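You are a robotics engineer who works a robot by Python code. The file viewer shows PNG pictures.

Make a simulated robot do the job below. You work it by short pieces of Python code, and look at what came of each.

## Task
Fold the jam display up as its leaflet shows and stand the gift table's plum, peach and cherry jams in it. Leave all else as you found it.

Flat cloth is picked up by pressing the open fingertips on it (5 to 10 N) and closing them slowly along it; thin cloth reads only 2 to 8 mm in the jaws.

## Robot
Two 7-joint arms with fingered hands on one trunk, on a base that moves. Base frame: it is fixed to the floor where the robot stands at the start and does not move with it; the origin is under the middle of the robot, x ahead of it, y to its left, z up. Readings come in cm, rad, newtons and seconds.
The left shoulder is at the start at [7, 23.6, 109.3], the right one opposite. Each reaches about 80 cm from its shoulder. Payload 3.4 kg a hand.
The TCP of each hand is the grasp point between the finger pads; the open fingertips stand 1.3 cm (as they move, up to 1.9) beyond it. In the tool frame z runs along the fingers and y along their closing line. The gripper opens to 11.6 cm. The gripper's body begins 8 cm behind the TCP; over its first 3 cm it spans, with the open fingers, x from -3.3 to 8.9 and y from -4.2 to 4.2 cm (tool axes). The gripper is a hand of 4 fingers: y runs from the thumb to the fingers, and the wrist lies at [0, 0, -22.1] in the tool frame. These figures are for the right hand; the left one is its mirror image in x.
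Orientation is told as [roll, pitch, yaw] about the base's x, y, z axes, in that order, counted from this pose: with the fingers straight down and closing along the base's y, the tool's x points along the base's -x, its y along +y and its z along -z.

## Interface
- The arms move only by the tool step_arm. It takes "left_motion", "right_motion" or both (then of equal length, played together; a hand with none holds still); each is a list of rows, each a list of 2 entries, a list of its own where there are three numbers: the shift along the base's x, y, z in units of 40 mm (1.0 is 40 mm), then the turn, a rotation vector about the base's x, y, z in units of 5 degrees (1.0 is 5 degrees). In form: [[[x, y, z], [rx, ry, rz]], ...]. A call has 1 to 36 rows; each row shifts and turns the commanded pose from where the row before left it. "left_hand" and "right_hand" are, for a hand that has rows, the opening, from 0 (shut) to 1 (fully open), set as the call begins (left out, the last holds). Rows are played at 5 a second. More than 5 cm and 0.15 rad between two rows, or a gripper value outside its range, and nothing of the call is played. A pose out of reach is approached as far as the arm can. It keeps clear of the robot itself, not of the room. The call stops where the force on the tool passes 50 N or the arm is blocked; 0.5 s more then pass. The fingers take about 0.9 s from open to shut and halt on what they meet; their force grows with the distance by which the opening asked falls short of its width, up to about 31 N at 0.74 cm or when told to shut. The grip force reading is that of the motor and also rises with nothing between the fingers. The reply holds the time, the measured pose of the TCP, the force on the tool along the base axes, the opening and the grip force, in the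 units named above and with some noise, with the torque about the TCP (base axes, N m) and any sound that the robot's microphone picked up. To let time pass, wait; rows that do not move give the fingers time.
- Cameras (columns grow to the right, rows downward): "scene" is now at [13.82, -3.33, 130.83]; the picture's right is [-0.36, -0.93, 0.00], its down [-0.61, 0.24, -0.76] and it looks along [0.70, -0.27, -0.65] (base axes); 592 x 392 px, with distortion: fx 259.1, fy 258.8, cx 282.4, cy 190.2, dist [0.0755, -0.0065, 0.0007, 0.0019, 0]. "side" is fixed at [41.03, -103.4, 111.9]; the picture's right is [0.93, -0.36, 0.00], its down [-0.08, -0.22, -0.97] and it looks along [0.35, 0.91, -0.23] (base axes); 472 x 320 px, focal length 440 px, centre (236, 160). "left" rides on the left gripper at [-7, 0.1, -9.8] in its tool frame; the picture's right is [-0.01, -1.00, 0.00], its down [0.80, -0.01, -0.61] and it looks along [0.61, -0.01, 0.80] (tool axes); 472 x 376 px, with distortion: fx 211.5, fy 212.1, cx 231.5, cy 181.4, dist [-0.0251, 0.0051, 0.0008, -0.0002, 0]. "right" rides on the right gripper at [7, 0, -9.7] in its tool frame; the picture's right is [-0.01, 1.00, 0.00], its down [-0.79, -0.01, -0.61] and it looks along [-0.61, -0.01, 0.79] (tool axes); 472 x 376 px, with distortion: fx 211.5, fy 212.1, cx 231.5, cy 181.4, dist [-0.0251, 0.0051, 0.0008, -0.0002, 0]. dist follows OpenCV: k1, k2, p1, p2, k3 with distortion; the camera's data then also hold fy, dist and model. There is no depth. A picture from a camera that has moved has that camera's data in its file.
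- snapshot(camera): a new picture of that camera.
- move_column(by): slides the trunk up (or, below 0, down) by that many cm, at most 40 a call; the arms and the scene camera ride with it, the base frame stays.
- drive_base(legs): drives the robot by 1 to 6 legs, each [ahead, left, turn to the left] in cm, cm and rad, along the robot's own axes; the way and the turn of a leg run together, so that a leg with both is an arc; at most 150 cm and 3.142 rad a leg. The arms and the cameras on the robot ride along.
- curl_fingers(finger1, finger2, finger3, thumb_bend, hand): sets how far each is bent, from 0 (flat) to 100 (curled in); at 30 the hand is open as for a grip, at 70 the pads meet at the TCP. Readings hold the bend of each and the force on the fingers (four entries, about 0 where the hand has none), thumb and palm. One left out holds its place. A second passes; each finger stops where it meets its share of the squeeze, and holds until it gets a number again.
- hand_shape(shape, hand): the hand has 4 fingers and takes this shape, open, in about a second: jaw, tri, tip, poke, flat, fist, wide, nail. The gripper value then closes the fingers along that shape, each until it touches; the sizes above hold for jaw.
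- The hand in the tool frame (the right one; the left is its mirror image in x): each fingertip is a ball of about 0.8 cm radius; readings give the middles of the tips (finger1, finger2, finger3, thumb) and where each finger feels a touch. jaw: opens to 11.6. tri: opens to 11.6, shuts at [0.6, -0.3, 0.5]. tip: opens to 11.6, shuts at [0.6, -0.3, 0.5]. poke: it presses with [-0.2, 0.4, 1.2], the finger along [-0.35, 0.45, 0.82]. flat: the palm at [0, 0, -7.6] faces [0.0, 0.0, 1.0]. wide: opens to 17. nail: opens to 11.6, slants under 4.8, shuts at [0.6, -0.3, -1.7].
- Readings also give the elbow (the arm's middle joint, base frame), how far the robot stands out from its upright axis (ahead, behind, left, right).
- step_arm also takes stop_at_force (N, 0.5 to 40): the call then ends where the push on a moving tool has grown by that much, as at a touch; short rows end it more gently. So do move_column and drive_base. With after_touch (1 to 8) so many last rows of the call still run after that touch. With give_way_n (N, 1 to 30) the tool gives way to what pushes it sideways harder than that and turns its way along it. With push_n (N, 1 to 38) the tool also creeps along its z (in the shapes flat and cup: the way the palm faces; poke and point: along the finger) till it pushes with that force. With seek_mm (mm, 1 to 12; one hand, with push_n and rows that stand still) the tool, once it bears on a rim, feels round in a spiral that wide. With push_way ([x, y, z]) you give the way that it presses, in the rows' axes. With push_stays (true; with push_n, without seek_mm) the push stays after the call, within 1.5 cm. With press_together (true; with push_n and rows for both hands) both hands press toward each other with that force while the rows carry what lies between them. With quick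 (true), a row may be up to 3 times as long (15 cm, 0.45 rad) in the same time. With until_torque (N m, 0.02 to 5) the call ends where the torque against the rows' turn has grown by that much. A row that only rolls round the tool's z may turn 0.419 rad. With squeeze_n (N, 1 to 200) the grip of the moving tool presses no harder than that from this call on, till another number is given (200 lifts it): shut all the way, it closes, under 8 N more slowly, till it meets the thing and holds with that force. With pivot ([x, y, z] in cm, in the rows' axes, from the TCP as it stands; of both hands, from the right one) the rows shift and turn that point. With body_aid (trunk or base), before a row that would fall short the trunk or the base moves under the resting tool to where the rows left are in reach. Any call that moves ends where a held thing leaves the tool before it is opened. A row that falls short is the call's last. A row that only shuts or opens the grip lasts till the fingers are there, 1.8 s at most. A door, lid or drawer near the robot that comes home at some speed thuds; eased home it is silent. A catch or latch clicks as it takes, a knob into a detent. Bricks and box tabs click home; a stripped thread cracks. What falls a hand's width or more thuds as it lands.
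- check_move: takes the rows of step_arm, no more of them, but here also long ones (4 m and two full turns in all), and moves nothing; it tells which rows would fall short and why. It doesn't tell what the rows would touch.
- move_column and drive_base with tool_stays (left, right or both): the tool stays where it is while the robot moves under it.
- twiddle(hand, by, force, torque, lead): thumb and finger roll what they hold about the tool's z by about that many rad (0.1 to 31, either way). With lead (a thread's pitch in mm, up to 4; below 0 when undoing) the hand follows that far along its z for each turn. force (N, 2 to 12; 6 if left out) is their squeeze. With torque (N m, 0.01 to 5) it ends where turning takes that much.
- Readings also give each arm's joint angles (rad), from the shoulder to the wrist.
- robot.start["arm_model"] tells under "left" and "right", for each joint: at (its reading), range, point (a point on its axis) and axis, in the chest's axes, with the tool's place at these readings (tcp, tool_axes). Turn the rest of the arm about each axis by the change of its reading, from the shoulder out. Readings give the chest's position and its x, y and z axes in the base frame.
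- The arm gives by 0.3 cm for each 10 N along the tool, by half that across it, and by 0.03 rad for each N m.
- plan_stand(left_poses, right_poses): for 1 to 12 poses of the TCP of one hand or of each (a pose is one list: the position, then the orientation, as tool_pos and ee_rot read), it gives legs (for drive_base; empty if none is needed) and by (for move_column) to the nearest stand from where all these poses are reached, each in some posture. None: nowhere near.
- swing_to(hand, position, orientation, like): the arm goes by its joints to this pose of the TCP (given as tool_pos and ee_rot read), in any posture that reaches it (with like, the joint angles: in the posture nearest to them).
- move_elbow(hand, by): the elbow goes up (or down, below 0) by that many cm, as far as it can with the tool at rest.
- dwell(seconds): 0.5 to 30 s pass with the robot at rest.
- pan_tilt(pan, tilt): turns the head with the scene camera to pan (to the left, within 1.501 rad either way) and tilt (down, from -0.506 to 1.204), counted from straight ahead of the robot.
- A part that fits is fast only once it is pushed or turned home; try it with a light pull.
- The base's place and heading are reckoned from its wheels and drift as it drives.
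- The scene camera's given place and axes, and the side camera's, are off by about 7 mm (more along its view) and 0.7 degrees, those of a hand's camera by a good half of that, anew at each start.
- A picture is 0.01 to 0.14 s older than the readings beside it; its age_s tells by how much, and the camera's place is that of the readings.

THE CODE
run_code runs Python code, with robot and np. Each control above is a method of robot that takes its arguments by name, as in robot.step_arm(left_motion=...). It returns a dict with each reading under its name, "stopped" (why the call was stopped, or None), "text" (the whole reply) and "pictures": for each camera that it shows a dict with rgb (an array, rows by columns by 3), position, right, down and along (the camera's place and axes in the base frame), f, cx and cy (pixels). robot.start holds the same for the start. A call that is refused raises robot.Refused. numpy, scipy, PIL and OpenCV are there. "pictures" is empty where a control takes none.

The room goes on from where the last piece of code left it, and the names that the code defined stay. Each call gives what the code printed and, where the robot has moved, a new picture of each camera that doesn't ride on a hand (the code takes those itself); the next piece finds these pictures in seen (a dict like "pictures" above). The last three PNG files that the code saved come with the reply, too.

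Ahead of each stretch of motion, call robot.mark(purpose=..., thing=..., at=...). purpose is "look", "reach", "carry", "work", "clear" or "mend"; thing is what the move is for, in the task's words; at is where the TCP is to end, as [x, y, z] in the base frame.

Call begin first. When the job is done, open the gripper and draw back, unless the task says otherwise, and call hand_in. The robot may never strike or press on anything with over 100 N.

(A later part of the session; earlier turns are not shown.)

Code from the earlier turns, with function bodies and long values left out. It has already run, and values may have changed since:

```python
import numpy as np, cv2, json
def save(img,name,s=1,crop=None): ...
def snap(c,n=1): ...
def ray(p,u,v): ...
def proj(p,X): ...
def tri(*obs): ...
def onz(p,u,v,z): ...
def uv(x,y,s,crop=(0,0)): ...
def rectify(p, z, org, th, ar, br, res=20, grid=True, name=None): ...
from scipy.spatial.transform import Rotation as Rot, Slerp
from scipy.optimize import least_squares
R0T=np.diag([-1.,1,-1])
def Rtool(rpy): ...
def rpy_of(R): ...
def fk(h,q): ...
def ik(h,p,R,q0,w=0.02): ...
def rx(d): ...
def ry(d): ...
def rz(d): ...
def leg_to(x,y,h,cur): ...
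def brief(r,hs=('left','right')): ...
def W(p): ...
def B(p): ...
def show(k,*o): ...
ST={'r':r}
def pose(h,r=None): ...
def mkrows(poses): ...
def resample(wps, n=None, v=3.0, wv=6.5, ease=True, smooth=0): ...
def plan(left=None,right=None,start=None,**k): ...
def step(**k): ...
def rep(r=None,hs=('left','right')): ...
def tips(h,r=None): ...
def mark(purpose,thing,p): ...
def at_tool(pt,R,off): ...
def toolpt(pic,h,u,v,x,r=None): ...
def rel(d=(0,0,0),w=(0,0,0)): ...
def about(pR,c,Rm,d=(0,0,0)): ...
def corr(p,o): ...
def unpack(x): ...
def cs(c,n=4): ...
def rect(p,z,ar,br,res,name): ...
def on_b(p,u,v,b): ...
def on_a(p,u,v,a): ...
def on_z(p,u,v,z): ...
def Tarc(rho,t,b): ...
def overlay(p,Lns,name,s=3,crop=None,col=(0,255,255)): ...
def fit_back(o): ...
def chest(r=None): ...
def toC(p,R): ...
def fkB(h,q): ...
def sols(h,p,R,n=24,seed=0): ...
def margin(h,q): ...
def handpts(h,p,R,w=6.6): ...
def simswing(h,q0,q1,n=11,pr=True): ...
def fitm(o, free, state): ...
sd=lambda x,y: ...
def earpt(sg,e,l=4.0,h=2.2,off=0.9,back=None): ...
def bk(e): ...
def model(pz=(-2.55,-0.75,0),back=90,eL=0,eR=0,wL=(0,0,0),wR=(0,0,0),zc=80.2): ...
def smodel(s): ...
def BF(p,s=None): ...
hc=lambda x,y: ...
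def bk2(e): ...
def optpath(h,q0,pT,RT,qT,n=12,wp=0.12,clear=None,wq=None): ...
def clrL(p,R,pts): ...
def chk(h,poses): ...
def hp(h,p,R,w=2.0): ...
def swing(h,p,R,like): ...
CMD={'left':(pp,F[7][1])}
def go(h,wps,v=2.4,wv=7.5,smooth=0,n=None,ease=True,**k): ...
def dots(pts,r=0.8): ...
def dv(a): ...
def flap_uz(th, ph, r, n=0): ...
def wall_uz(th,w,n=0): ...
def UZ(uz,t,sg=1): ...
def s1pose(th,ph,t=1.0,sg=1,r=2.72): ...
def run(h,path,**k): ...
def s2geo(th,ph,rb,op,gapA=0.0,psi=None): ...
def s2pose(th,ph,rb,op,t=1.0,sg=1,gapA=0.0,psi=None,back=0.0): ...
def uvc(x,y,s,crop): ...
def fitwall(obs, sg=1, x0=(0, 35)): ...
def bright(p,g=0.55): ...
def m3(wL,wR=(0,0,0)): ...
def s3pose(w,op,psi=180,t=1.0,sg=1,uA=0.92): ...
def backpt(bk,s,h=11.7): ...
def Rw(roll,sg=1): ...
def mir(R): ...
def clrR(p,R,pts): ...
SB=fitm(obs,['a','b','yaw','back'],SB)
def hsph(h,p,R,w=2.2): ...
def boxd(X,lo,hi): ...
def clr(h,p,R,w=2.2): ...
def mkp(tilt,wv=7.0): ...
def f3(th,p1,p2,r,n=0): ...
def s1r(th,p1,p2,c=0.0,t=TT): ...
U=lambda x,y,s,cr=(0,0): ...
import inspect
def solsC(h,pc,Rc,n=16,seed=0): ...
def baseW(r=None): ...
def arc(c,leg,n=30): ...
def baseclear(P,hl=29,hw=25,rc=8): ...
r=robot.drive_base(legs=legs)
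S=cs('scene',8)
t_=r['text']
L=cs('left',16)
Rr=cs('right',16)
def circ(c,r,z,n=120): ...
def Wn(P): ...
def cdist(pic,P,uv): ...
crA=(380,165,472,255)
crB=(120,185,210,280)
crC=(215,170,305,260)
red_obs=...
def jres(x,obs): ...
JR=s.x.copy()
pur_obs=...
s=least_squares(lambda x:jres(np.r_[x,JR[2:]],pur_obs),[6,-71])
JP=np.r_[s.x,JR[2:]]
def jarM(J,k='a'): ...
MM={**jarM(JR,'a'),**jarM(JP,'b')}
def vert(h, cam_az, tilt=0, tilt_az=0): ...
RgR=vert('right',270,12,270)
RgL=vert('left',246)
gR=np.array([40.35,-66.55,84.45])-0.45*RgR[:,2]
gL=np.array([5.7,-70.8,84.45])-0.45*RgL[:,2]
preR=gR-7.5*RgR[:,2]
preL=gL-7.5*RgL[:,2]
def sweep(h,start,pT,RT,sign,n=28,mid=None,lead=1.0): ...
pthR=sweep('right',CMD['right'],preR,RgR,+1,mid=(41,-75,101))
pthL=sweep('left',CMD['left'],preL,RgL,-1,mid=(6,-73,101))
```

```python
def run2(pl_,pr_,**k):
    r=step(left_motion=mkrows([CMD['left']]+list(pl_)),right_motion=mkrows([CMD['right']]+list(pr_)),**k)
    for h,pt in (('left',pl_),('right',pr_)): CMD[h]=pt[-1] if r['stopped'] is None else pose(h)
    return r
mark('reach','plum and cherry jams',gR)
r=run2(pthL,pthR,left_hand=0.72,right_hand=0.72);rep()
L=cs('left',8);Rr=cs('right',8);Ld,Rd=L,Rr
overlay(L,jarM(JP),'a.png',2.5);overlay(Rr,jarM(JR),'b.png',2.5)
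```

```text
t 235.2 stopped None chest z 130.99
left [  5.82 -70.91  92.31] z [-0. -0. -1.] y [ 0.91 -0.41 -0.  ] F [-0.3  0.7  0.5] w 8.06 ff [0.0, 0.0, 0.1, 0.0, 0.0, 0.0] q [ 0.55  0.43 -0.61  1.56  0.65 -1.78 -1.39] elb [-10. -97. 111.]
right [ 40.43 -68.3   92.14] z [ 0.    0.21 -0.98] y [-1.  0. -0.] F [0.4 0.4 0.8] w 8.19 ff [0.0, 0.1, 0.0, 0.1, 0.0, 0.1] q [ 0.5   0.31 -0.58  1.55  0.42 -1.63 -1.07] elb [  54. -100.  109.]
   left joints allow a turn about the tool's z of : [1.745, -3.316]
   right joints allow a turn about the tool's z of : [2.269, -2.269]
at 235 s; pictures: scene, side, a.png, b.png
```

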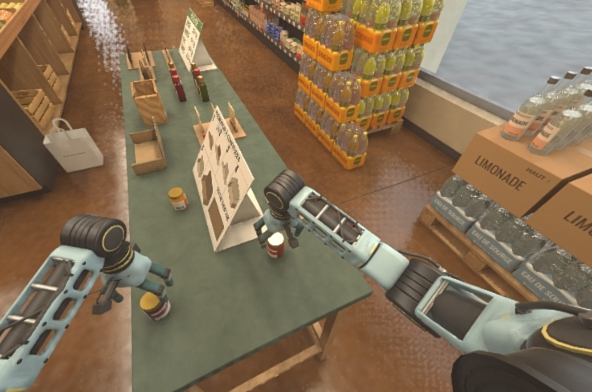

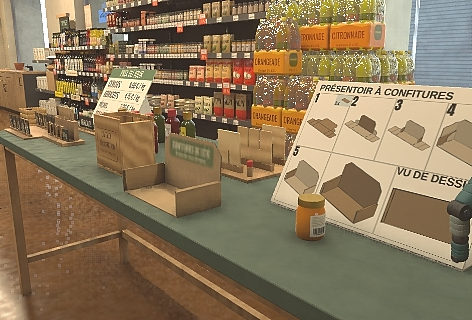

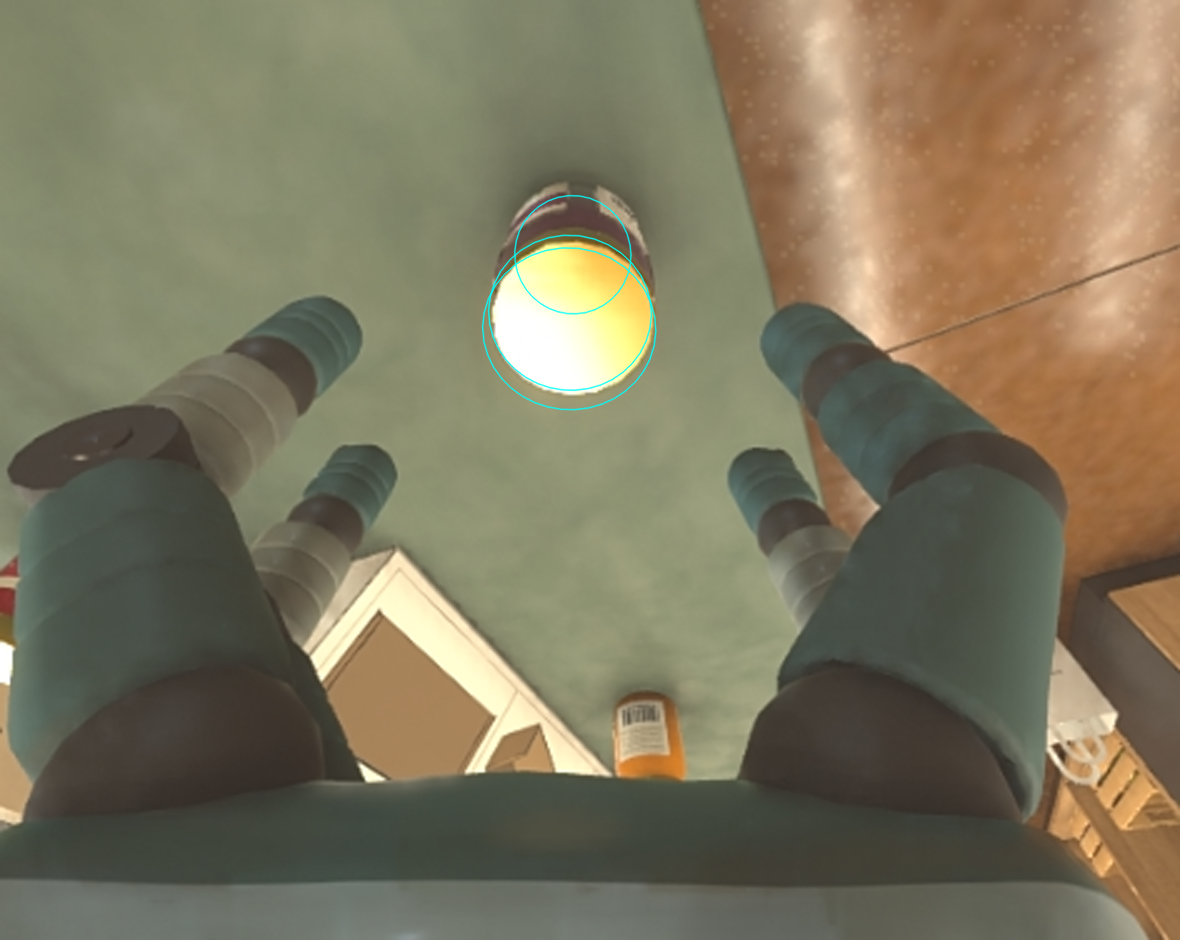

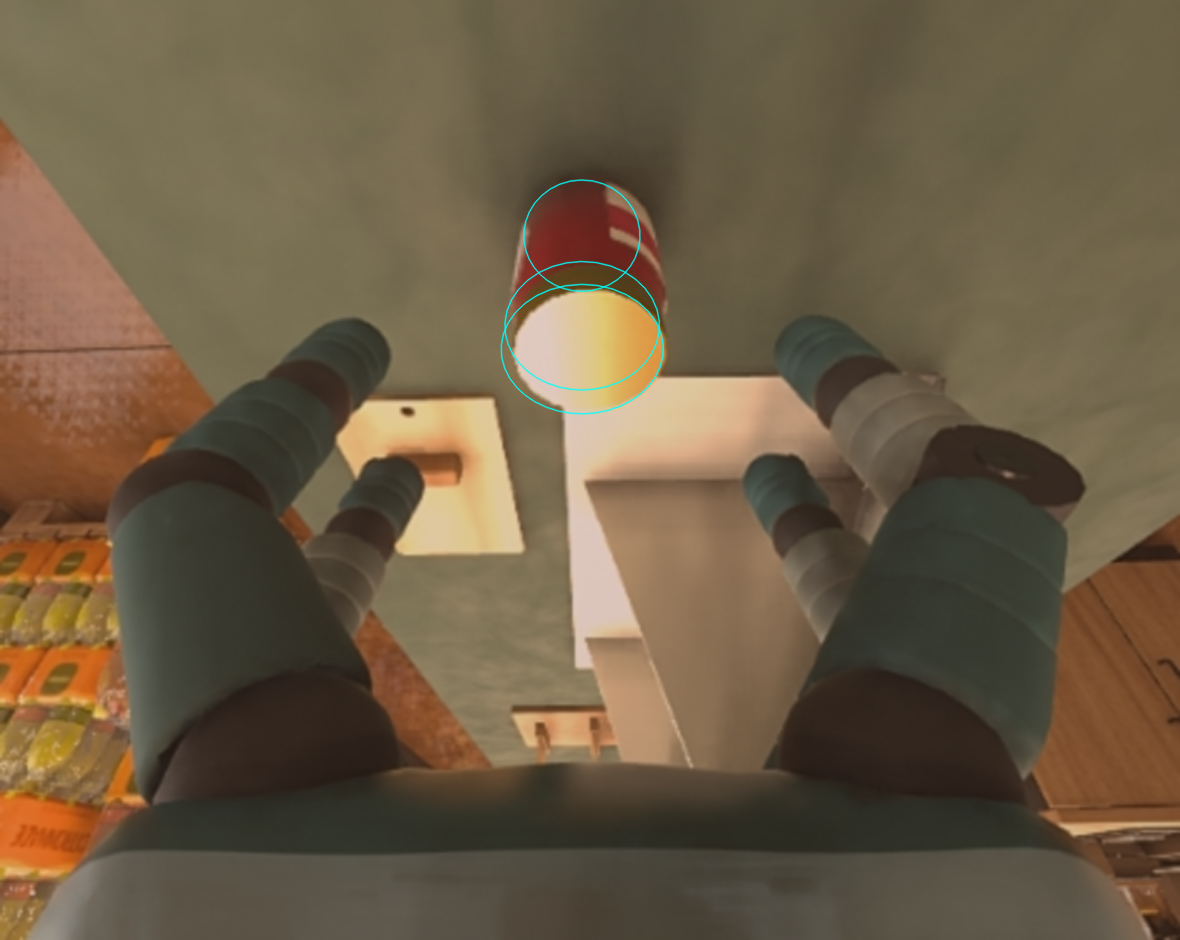

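```python
def lidfit(pic,pts,J,s=2.5,cr=(0,0),zt=87.3):
    ob=[(pic,'top',[U(x,y,s,cr) for x,y in pts])]
    s_=least_squares(lambda x:jres([x[0],x[1],x[2],zt,1.2,2.4],ob),[J[0],J[1],2.35]);return s_.x.round(2),np.abs(s_.fun).mean().round(2)
print(lidfit(L,[(492,318),(572,241),(652,318),(572,395),(516,263),(629,263),(515,372),(630,372)],JP))
print(lidfit(Rr,[(514,350),(588,290),(661,350),(588,410),(535,308),(640,307),(536,393),(640,392)],JR))
for h,pic in (('left',L),('right',Rr)):
    p,R=pose(h);T_=np.array(ST['r'][h+'_fingertips'])
    print(h,T_.round(2).tolist(),((proj(pic,Wn(p+T_@R.T))+0.5)*2.5).round(0).tolist())
    print('cmd',CMD[h][0].round(2),'meas',p.round(2))
```

```text
(array([  5.42, -70.79,   2.34]), np.float64(0.2))
(array([ 40.15, -66.33,   2.34]), np.float64(0.2))
left [[-1.88, 5.0, 0.47], [1.91, 4.96, 0.38], [1.95, -4.85, 0.39], [-1.77, -4.98, 0.38]] [[302.0, 330.0], [349.0, 477.0], [752.0, 483.0], [796.0, 343.0]]
cmd [  5.7 -70.8  92.4] meas [  5.82 -70.91  92.31]
right [[1.87, 4.95, 0.4], [-1.9, 4.96, 0.45], [-1.87, -4.92, 0.38], [1.87, -4.97, 0.41]] [[810.0, 339.0], [772.0, 475.0], [386.0, 478.0], [344.0, 342.0]]
cmd [ 40.35 -68.2   92.23] meas [ 40.43 -68.3   92.14]
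at 235 s; pictures: none, as the robot has not moved
```

```python
gR2=gR+[-0.1,0.0,0.05];gL2=gL+[-0.1,0,0.05]
mark('reach','plum and cherry jams',gR2)
a_=resample([CMD['left'],(gL2,RgL)],n=6)[1:];b_=resample([CMD['right'],(gR2,RgR)],n=6)[1:]
r=run2(a_,b_);rep()
assert r['stopped'] is None and max(np.abs(r['left_ft_force']).max(),np.abs(r['right_ft_force']).max())<4
zr=[[[0,0,0],[0,0,0]]]
r=step(left_motion=zr,right_motion=zr,left_hand=0,right_hand=0,squeeze_n=18);rep()
for h in ('left','right'): print(r[h+'_fingertips'])
L=cs('left',4);Rr=cs('right',4);save(np.hstack([L['rgb'],Rr['rgb']]),'c.png',1.7)
```

```text
t 236.9 stopped None chest z 130.99
left [  5.71 -70.72  84.9 ] z [-0. -0. -1.] y [ 0.91 -0.41 -0.  ] F [ 0.   0.6 -0.4] w 8.06 ff [0.0, 0.0, 0.0, 0.0, 0.0, 0.0] q [ 0.5   0.39 -0.67  1.37  0.59 -1.58 -1.44] elb [ -9. -98. 109.]
right [ 40.38 -66.42  84.94] z [ 0.    0.21 -0.98] y [-1.  0. -0.] F [-0.3 -0.2  0.4] w 8.19 ff [0.1, 0.0, 0.0, 0.1, 0.0, 0.0] q [ 0.52  0.25 -0.62  1.27  0.38 -1.4  -1.12] elb [  52. -100.  109.]
   left joints allow a turn about the tool's z of : [1.745, -3.316]
   right joints allow a turn about the tool's z of : [2.443, -2.094]
t 239.1 stopped None chest z 130.98
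left [  5.72 -70.71  84.92] z [-0. -0. -1.] y [ 0.91 -0.41 -0.  ] F [ 1.1 -0.3  0.3] w 3.82 ff [6.1, 4.4, 4.9, 0.1, 4.4, 0.0] q [ 0.5   0.39 -0.67  1.37  0.59 -1.58 -1.44] elb [ -9. -98. 109.]
right [ 40.36 -66.4   84.89] z [ 0.    0.21 -0.98] y [-1.  0. -0.] F [-0.8 -0.5  0.7] w 3.64 ff [1.2, 1.4, 1.3, 0.1, 0.8, 0.0] q [ 0.52  0.24 -0.62  1.27  0.38 -1.4  -1.12] elb [  52. -100.  109.]
   left_mean force : [-0.04, 0.13, -0.04]
   left_touch : [[-1.71, 2.1, 0.48], [1.44, 1.87, 0.32], [1.34, -1.85, 0.42], [-1.48, -2.37, 0.42]]
   right_mean force : [-0.01, -0.12, 0.32]
   right_touch : [[1.47, 2.3, 0.6], [-1.49, 2.1, 0.38], [-1.58, -1.84, 0.39], [1.62, -2.03, 0.52]]
   left joints allow a turn about the tool's z of : [1.745, -3.316]
   right joints allow a turn about the tool's z of : [2.443, -2.094]
[[-1.9, 2.66, 0.56], [1.89, 2.26, 0.39], [1.91, -2.29, 0.35], [-1.84, -2.9, 0.46]]
[[1.86, 2.9, 0.51], [-1.85, 2.68, 0.53], [-1.92, -2.41, 0.47], [1.91, -2.63, 0.52]]
at 239 s; pictures: scene, side, c.png
```

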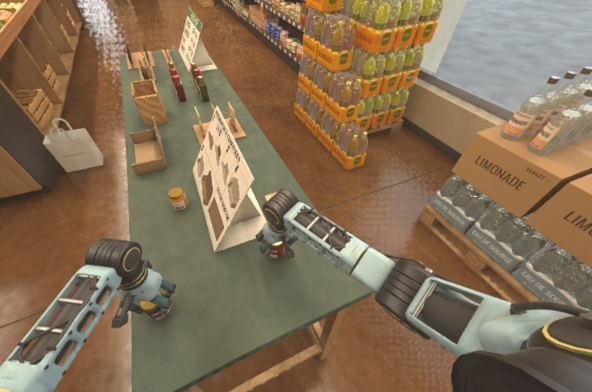

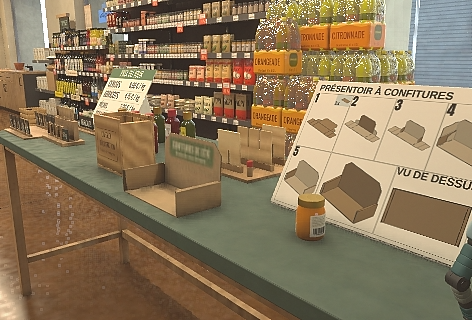

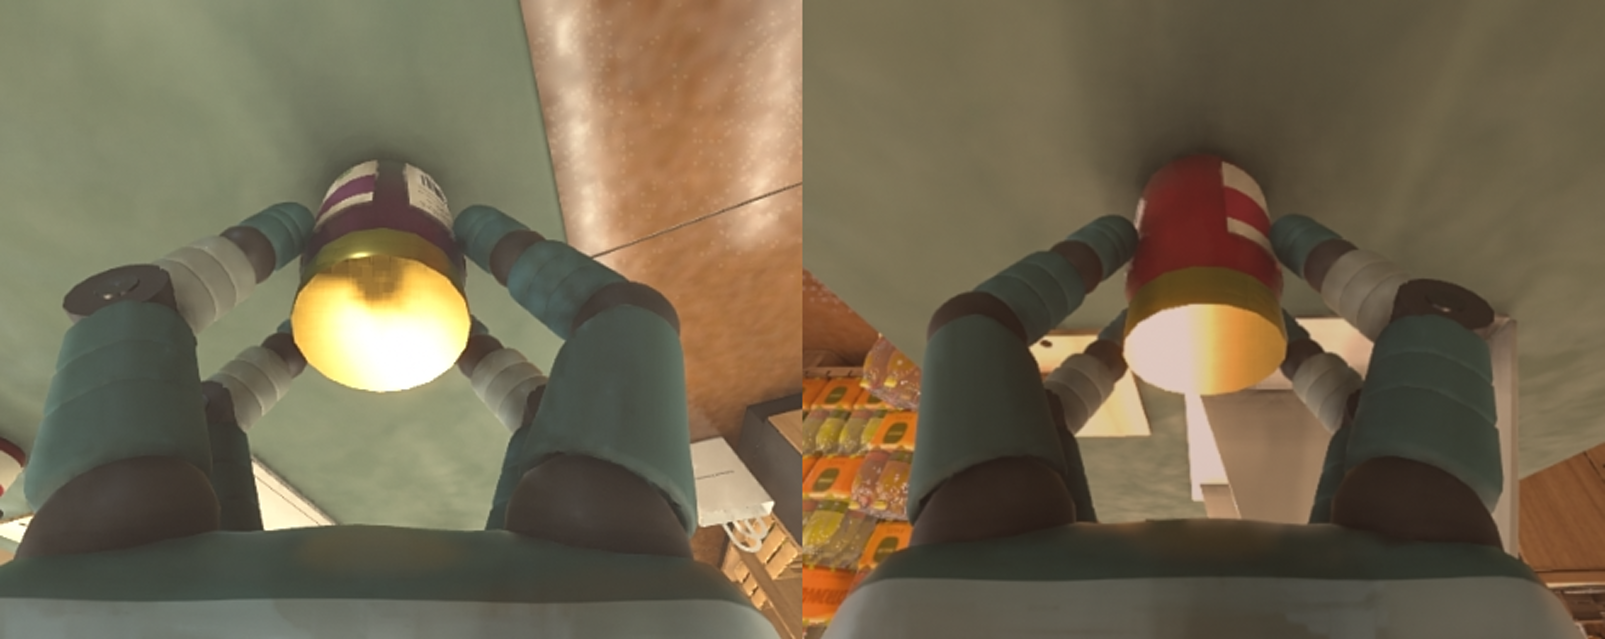

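```python
print(r['left_finger_force'],r['right_finger_force'])
r2=robot.snapshot(camera='right')
print({k:r2[k] for k in r2 if 'finger' in k or k in('t','right_width','left_width')})
```

```text
12.8 16.6
{}
at 239 s; pictures: none, as the robot has not moved
```

```python
gripL=pose('left');gripR=pose('right');Lg,Rg=L,Rr
mark('carry','plum and cherry jams',gR2+[0,-0.3,1.5])
a_=[(gL2+[0,0,z_],RgL) for z_ in (0.2,0.8,1.5)];b_=[(gR2+[0,-0.2*z_,z_],RgR) for z_ in (0.2,0.8,1.5)]
r=run2(a_,b_);rep();print(r['left_finger_force'],r['right_finger_force'])
for h in ('left','right'): print(r[h+'_fingertips'])
L=cs('left',4);Rr=cs('right',4);save(np.hstack([L['rgb'],Rr['rgb']]),'c.png',1.7)
```

```text
t 240.3 stopped None chest z 131.07
left [  5.72 -70.68  86.34] z [-0. -0. -1.] y [ 0.91 -0.41 -0.  ] F [-0.3  0.3 -2.4] w 3.73 ff [16.3, 12.4, 14.0, 0.0, 12.8, 0.0] q [ 0.51  0.4  -0.66  1.42  0.6  -1.62 -1.43] elb [ -9. -98. 110.]
right [ 40.24 -66.87  86.38] z [ 0.    0.21 -0.98] y [-1.  0. -0.] F [-0.5 -0.  -1.9] w 3.45 ff [15.2, 15.1, 14.1, 0.0, 15.8, 0.0] q [ 0.51  0.26 -0.62  1.34  0.39 -1.45 -1.1 ] elb [  53. -100.  109.]
   left_touch : [[-1.65, 2.04, 0.41], [1.54, 1.72, 0.42], [1.48, -1.85, 0.4], [-1.54, -2.34, 0.31]]
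   right_touch : [[1.61, 2.31, 0.46], [-1.57, 1.97, 0.45], [-1.64, -1.58, 0.37], [1.72, -1.99, 0.4]]
   left joints allow a turn about the tool's z of : [1.745, -3.316]
   right joints allow a turn about the tool's z of : [2.443, -2.269]
18.5 18.3
[[-1.91, 2.6, 0.39], [1.88, 2.01, 0.43], [1.97, -2.2, 0.35], [-1.94, -2.69, 0.24]]
[[1.9, 2.73, 0.34], [-1.78, 2.38, 0.39], [-1.9, -2.1, 0.43], [1.93, -2.43, 0.41]]
at 240 s; pictures: scene, side, c.png
```

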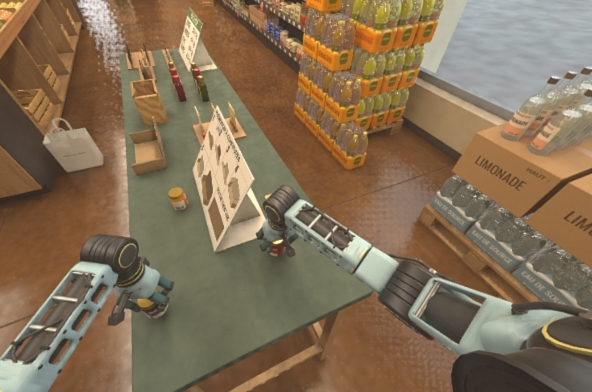

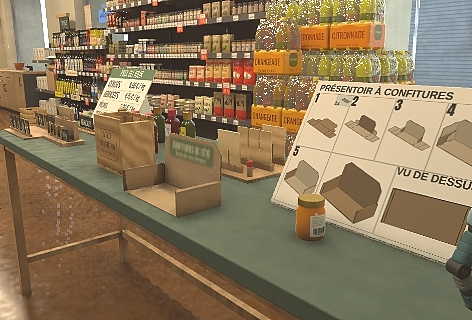

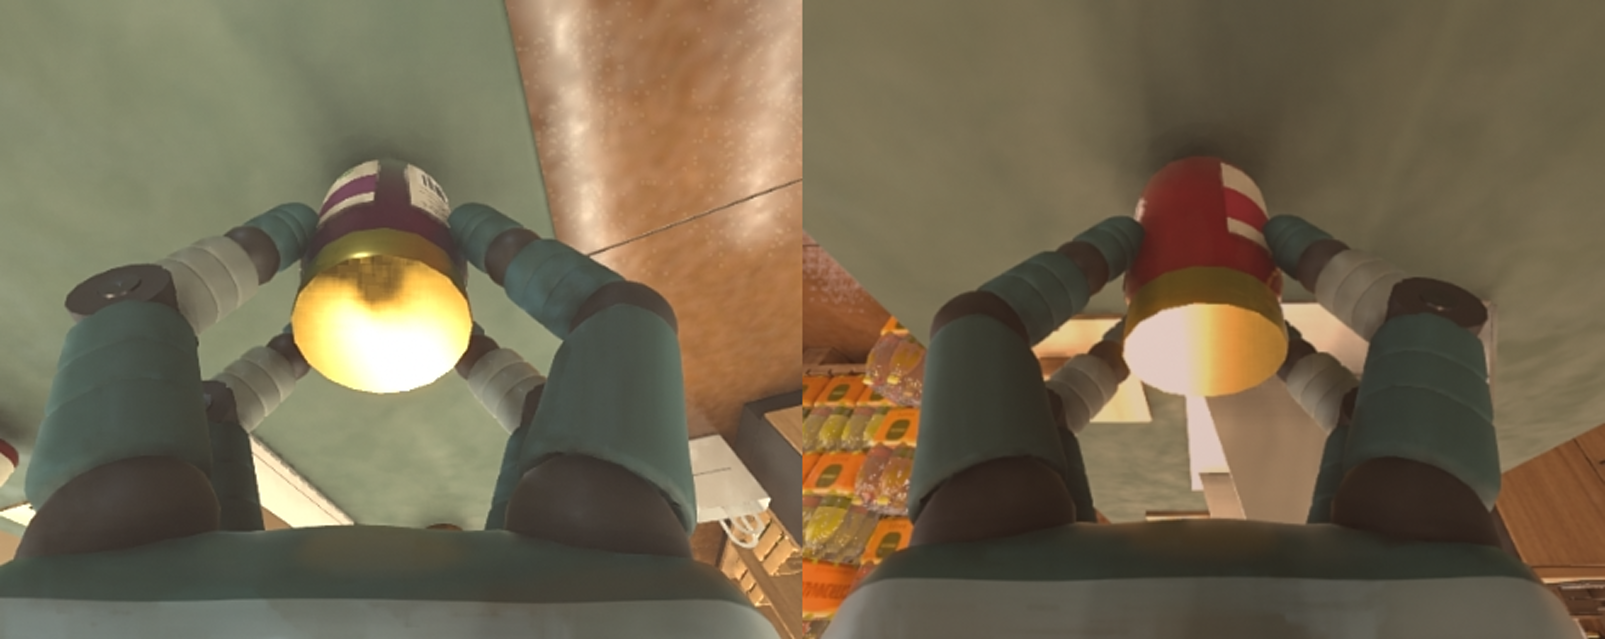

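```python
cur=baseW();hd=np.degrees(cur[2])
def RF(x,y,z): return np.array([cur[0],cur[1],0])+rz(hd)@np.array([x,y,z])
def carry(start,pT,yaw,mid,n,lag=1.0):
    p0_,R0_=start
    w=np.ones(n);w[0]=w[-1]=0.4;w[1]=w[-2]=0.8;u=np.cumsum(w)/w.sum()
    return [((1-t)**2*p0_+2*t*(1-t)*np.array(mid,float)+t*t*np.array(pT),rz(yaw*t**lag)@R0_) for t in u]
cL=RF(43,16,93);cR=RF(43,-1,93);print(cL,cR)
pthL=carry(CMD['left'],cL,hd+90-246,(6,-72,93),14)
pthR=carry(CMD['right'],cR,hd+270-270,(38,-76,93),14)
print(chk('left',[CMD['left']]+pthL),chk('right',[CMD['right']]+pthR))
print(max(np.linalg.norm(r_[1])*5 for r_ in mkrows([CMD['right']]+pthR)))
for (p,R),(p2,R2_) in list(zip(pthR,pthL))[::2]+[(pthR[-1],pthL[-1])]:
    X,rr_=hsph('right',p,R,2.6);X2,rr2=hsph('left',p2,R2_,2.6)
    print(p.round(1),'bmax %.1f'%((X[:,1]+rr_).max()),'gap %.1f'%(np.linalg.norm(X[:,None]-X2[None],axis=2)-rr_[:,None]-rr2[None]).min())
c=cur;legs=[]
for w_ in [(-44,-96,6),(-38,-9,0.5)]:
    t_=(w_[0],w_[1],np.radians(w_[2]));lg=leg_to(*t_,c);P=arc(c,lg);legs.append(lg)
    cl=baseclear(P,27,23);print(np.round(lg,2),cl[::3].round(1),'amin',P[:,0].min().round(0),'bmin',P[:,1].min().round(0));c=t_
```

```text
[  8.49483759 -76.95419649  93.        ] [ 25.48002121 -77.66380018  93.        ]
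['every row is in reach'] ['every row is in reach']
7.065137036168563
[ 40.1 -67.5  86.9] bmax -63.9 gap 21.2
[ 39.1 -69.9  88.6] bmax -66.4 gap 20.1
[ 37.5 -72.2  90.1] bmax -67.5 gap 18.8
[ 35.4 -74.2  91.4] bmax -68.5 gap 17.5
[ 32.8 -75.7  92.2] bmax -69.4 gap 16.0
[ 29.6 -76.8  92.8] bmax -70.2 gap 12.7
[ 26.3 -77.5  93. ] bmax -70.9 gap 8.6
[ 25.5 -77.7  93. ] bmax -71.0 gap 7.6
[-30.21  71.32  -1.42] [ 7.2  7.5  7.2  7.7  8.7 10.  11.6 13.4 15.5 17.7] amin -44.0 bmin -124.0
[10.93 86.55 -0.1 ] [19.3 18.2 17.1 16.5 17.3 20.8 26.2 32.8 40.  47.7] amin -44.0 bmin -96.0
at 240 s; pictures: scene, side
```

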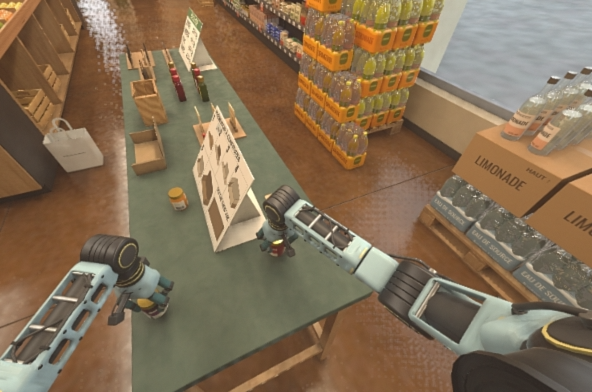

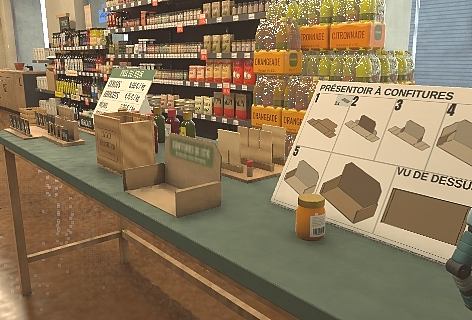

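```python
cL=RF(43,16,93.5);cR=RF(43,-1,93.5)
pthL=carry(CMD['left'],cL,hd+90-246,(6,-72,93),14);pthR=carry(CMD['right'],cR,hd,(38,-76,93),14)
mark('carry','plum and cherry jams',cR)
r=run2(pthL,pthR);rep()
assert r['stopped'] is None and r['left_width']>3 and r['right_width']>3
c=baseW();legs=[]
for w_ in [(-44,-96,6),(-38.5,-9,0.5)]:
    t_=(w_[0],w_[1],np.radians(w_[2]));legs.append(leg_to(*t_,c));c=t_
mark('carry','plum and cherry jams',(4.5,-9.6,93.5))
r=robot.drive_base(legs=legs);ST['r']=r;rep();print(baseW(),np.degrees(baseW()[2]))
S=cs('scene',8);L=cs('left',8);Rr=cs('right',8);Se,Le,Re=S,L,Rr
save(S['rgb'],'a.png',2.7);save(np.hstack([L['rgb'],Rr['rgb']]),'c.png',1.7)
```

```text
t 244.5 stopped None chest z 131.1
left [  8.6  -76.91  93.47] z [-0.  0. -1.] y [-0.04 -1.   -0.  ] F [-0.2  0.2 -2.5] w 3.73 ff [17.6, 13.4, 16.6, 0.0, 16.0, 0.0] q [ 0.56  0.6  -0.84  1.84  0.82 -1.76 -2.28] elb [-14. -98. 112.]
right [ 25.64 -77.63  93.52] z [-0.21  0.01 -0.98] y [-0.04 -1.    0.  ] F [-0.2 -1.  -1.7] w 3.45 ff [18.2, 17.7, 16.1, 0.0, 17.3, 0.1] q [ 0.62  0.3  -0.94  1.68  0.8  -1.63 -2.16] elb [ 53. -98. 110.]
   left_touch : [[-1.7, 2.08, 0.39], [1.51, 1.7, 0.46], [1.51, -1.89, 0.44], [-1.61, -2.28, 0.37]]
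   right_touch : [[1.57, 2.21, 0.52], [-1.58, 1.98, 0.45], [-1.7, -1.71, 0.41], [1.66, -1.98, 0.35]]
   left joints allow a turn about the tool's z of : [0.873, -5.76]
   right joints allow a turn about the tool's z of : [2.618, -1.047]
t 254.0 stopped None chest z 131.03
left [ 8.57  5.05 93.48] z [-0.  0. -1.] y [-1.    0.02  0.  ] F [ 0.6 -0.5 -1.8] w 3.73 ff [17.2, 12.4, 16.9, 0.0, 16.3, 0.1] q [ 0.56  0.6  -0.84  1.84  0.82 -1.76 -2.28] elb [-13.  27. 112.]
right [  8.07 -12.02  93.48] z [ 0.    0.21 -0.98] y [-1.    0.03  0.  ] F [ 0.2  0.9 -2.1] w 3.45 ff [16.9, 18.1, 17.4, 0.0, 19.0, 0.0] q [ 0.62  0.3  -0.94  1.68  0.8  -1.63 -2.16] elb [-12. -40. 110.]
   left_touch : [[-1.67, 2.07, 0.39], [1.49, 1.58, 0.42], [1.48, -1.84, 0.4], [-1.62, -2.41, 0.32]]
   right_touch : [[1.52, 2.11, 0.5], [-1.65, 1.91, 0.34], [-1.67, -1.89, 0.32], [1.6, -2.01, 0.39]]
   cut short : leg 1
[-34.60285166  -9.52205505  -0.0189572 ] -1.086167437761326
at 254 s; pictures: scene, side, a.png, c.png
```

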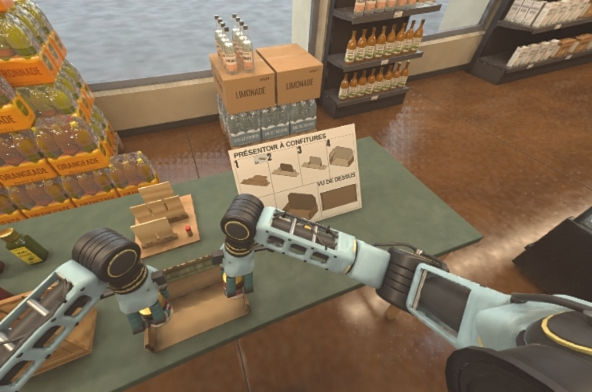

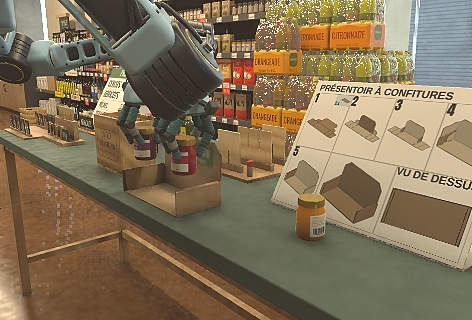

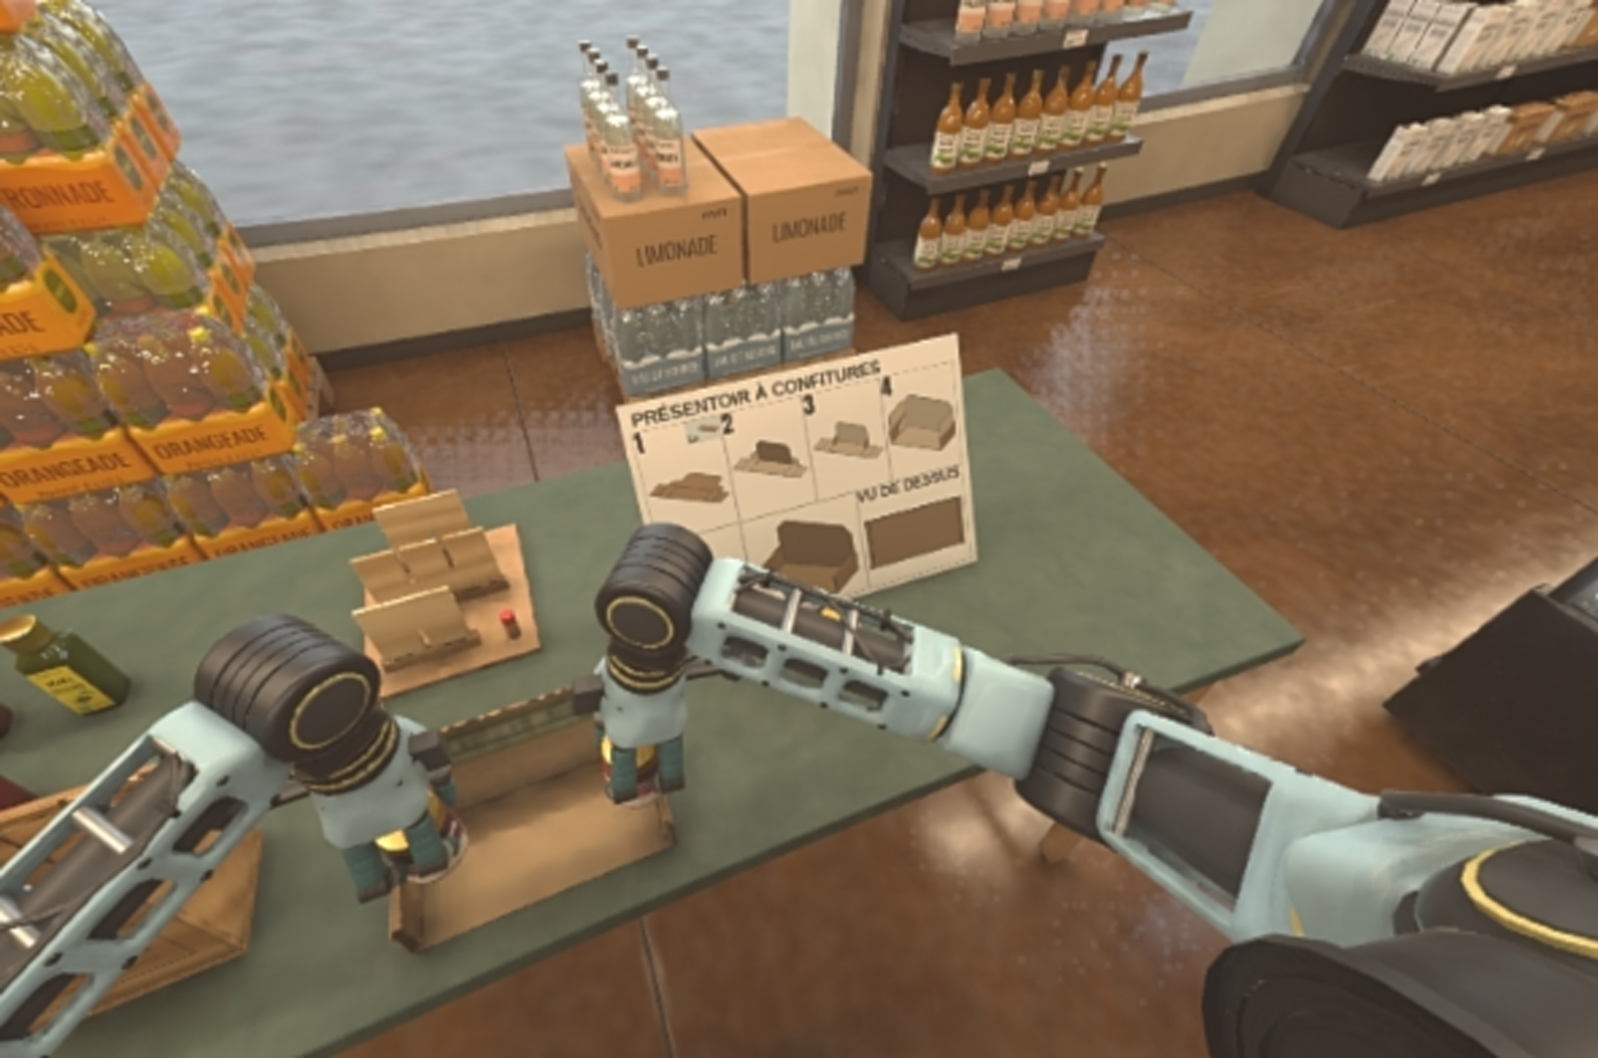

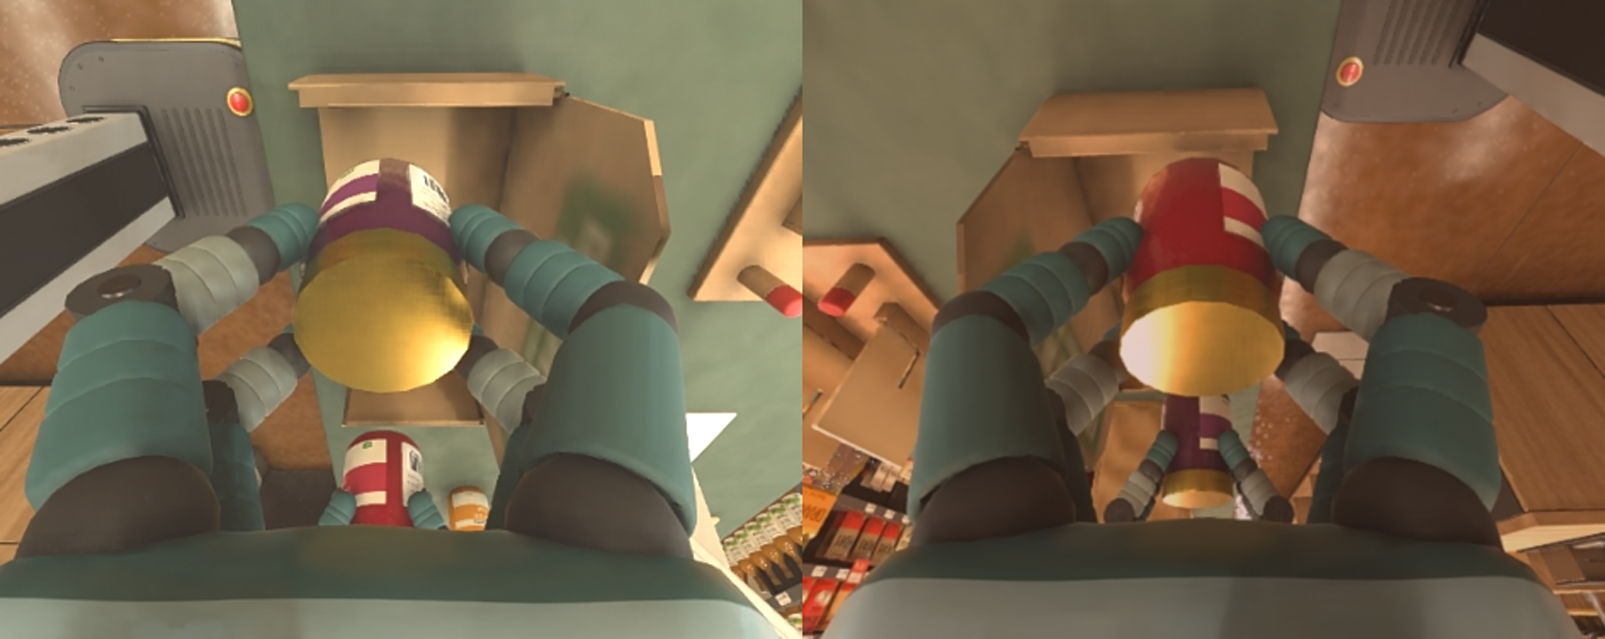

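```python
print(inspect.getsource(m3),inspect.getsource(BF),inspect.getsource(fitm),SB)
MM=m3((90,80,100),(90,80,100))
overlay(L,MM,'a.png',4,(150,20,420,270));overlay(Rr,MM,'b.png',4,(70,30,320,280));overlay(S,MM,'c.png',8,(130,240,270,365))
```

```text
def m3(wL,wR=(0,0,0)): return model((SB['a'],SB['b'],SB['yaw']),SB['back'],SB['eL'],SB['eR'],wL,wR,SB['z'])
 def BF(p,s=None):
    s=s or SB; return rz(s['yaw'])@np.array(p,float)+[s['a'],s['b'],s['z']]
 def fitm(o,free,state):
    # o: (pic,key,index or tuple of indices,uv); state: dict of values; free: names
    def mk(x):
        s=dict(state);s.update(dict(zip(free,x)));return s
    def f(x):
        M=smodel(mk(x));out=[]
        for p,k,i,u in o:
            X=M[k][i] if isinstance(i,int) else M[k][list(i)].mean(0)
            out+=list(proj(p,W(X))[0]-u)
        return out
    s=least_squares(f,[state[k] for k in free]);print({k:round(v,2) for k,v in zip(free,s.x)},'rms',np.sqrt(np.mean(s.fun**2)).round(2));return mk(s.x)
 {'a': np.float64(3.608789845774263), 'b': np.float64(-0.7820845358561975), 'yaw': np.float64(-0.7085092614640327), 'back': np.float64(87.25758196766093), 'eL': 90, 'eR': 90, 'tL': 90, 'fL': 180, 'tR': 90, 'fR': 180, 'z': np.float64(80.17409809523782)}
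at 254 s; pictures: a.png, b.png, c.png
```

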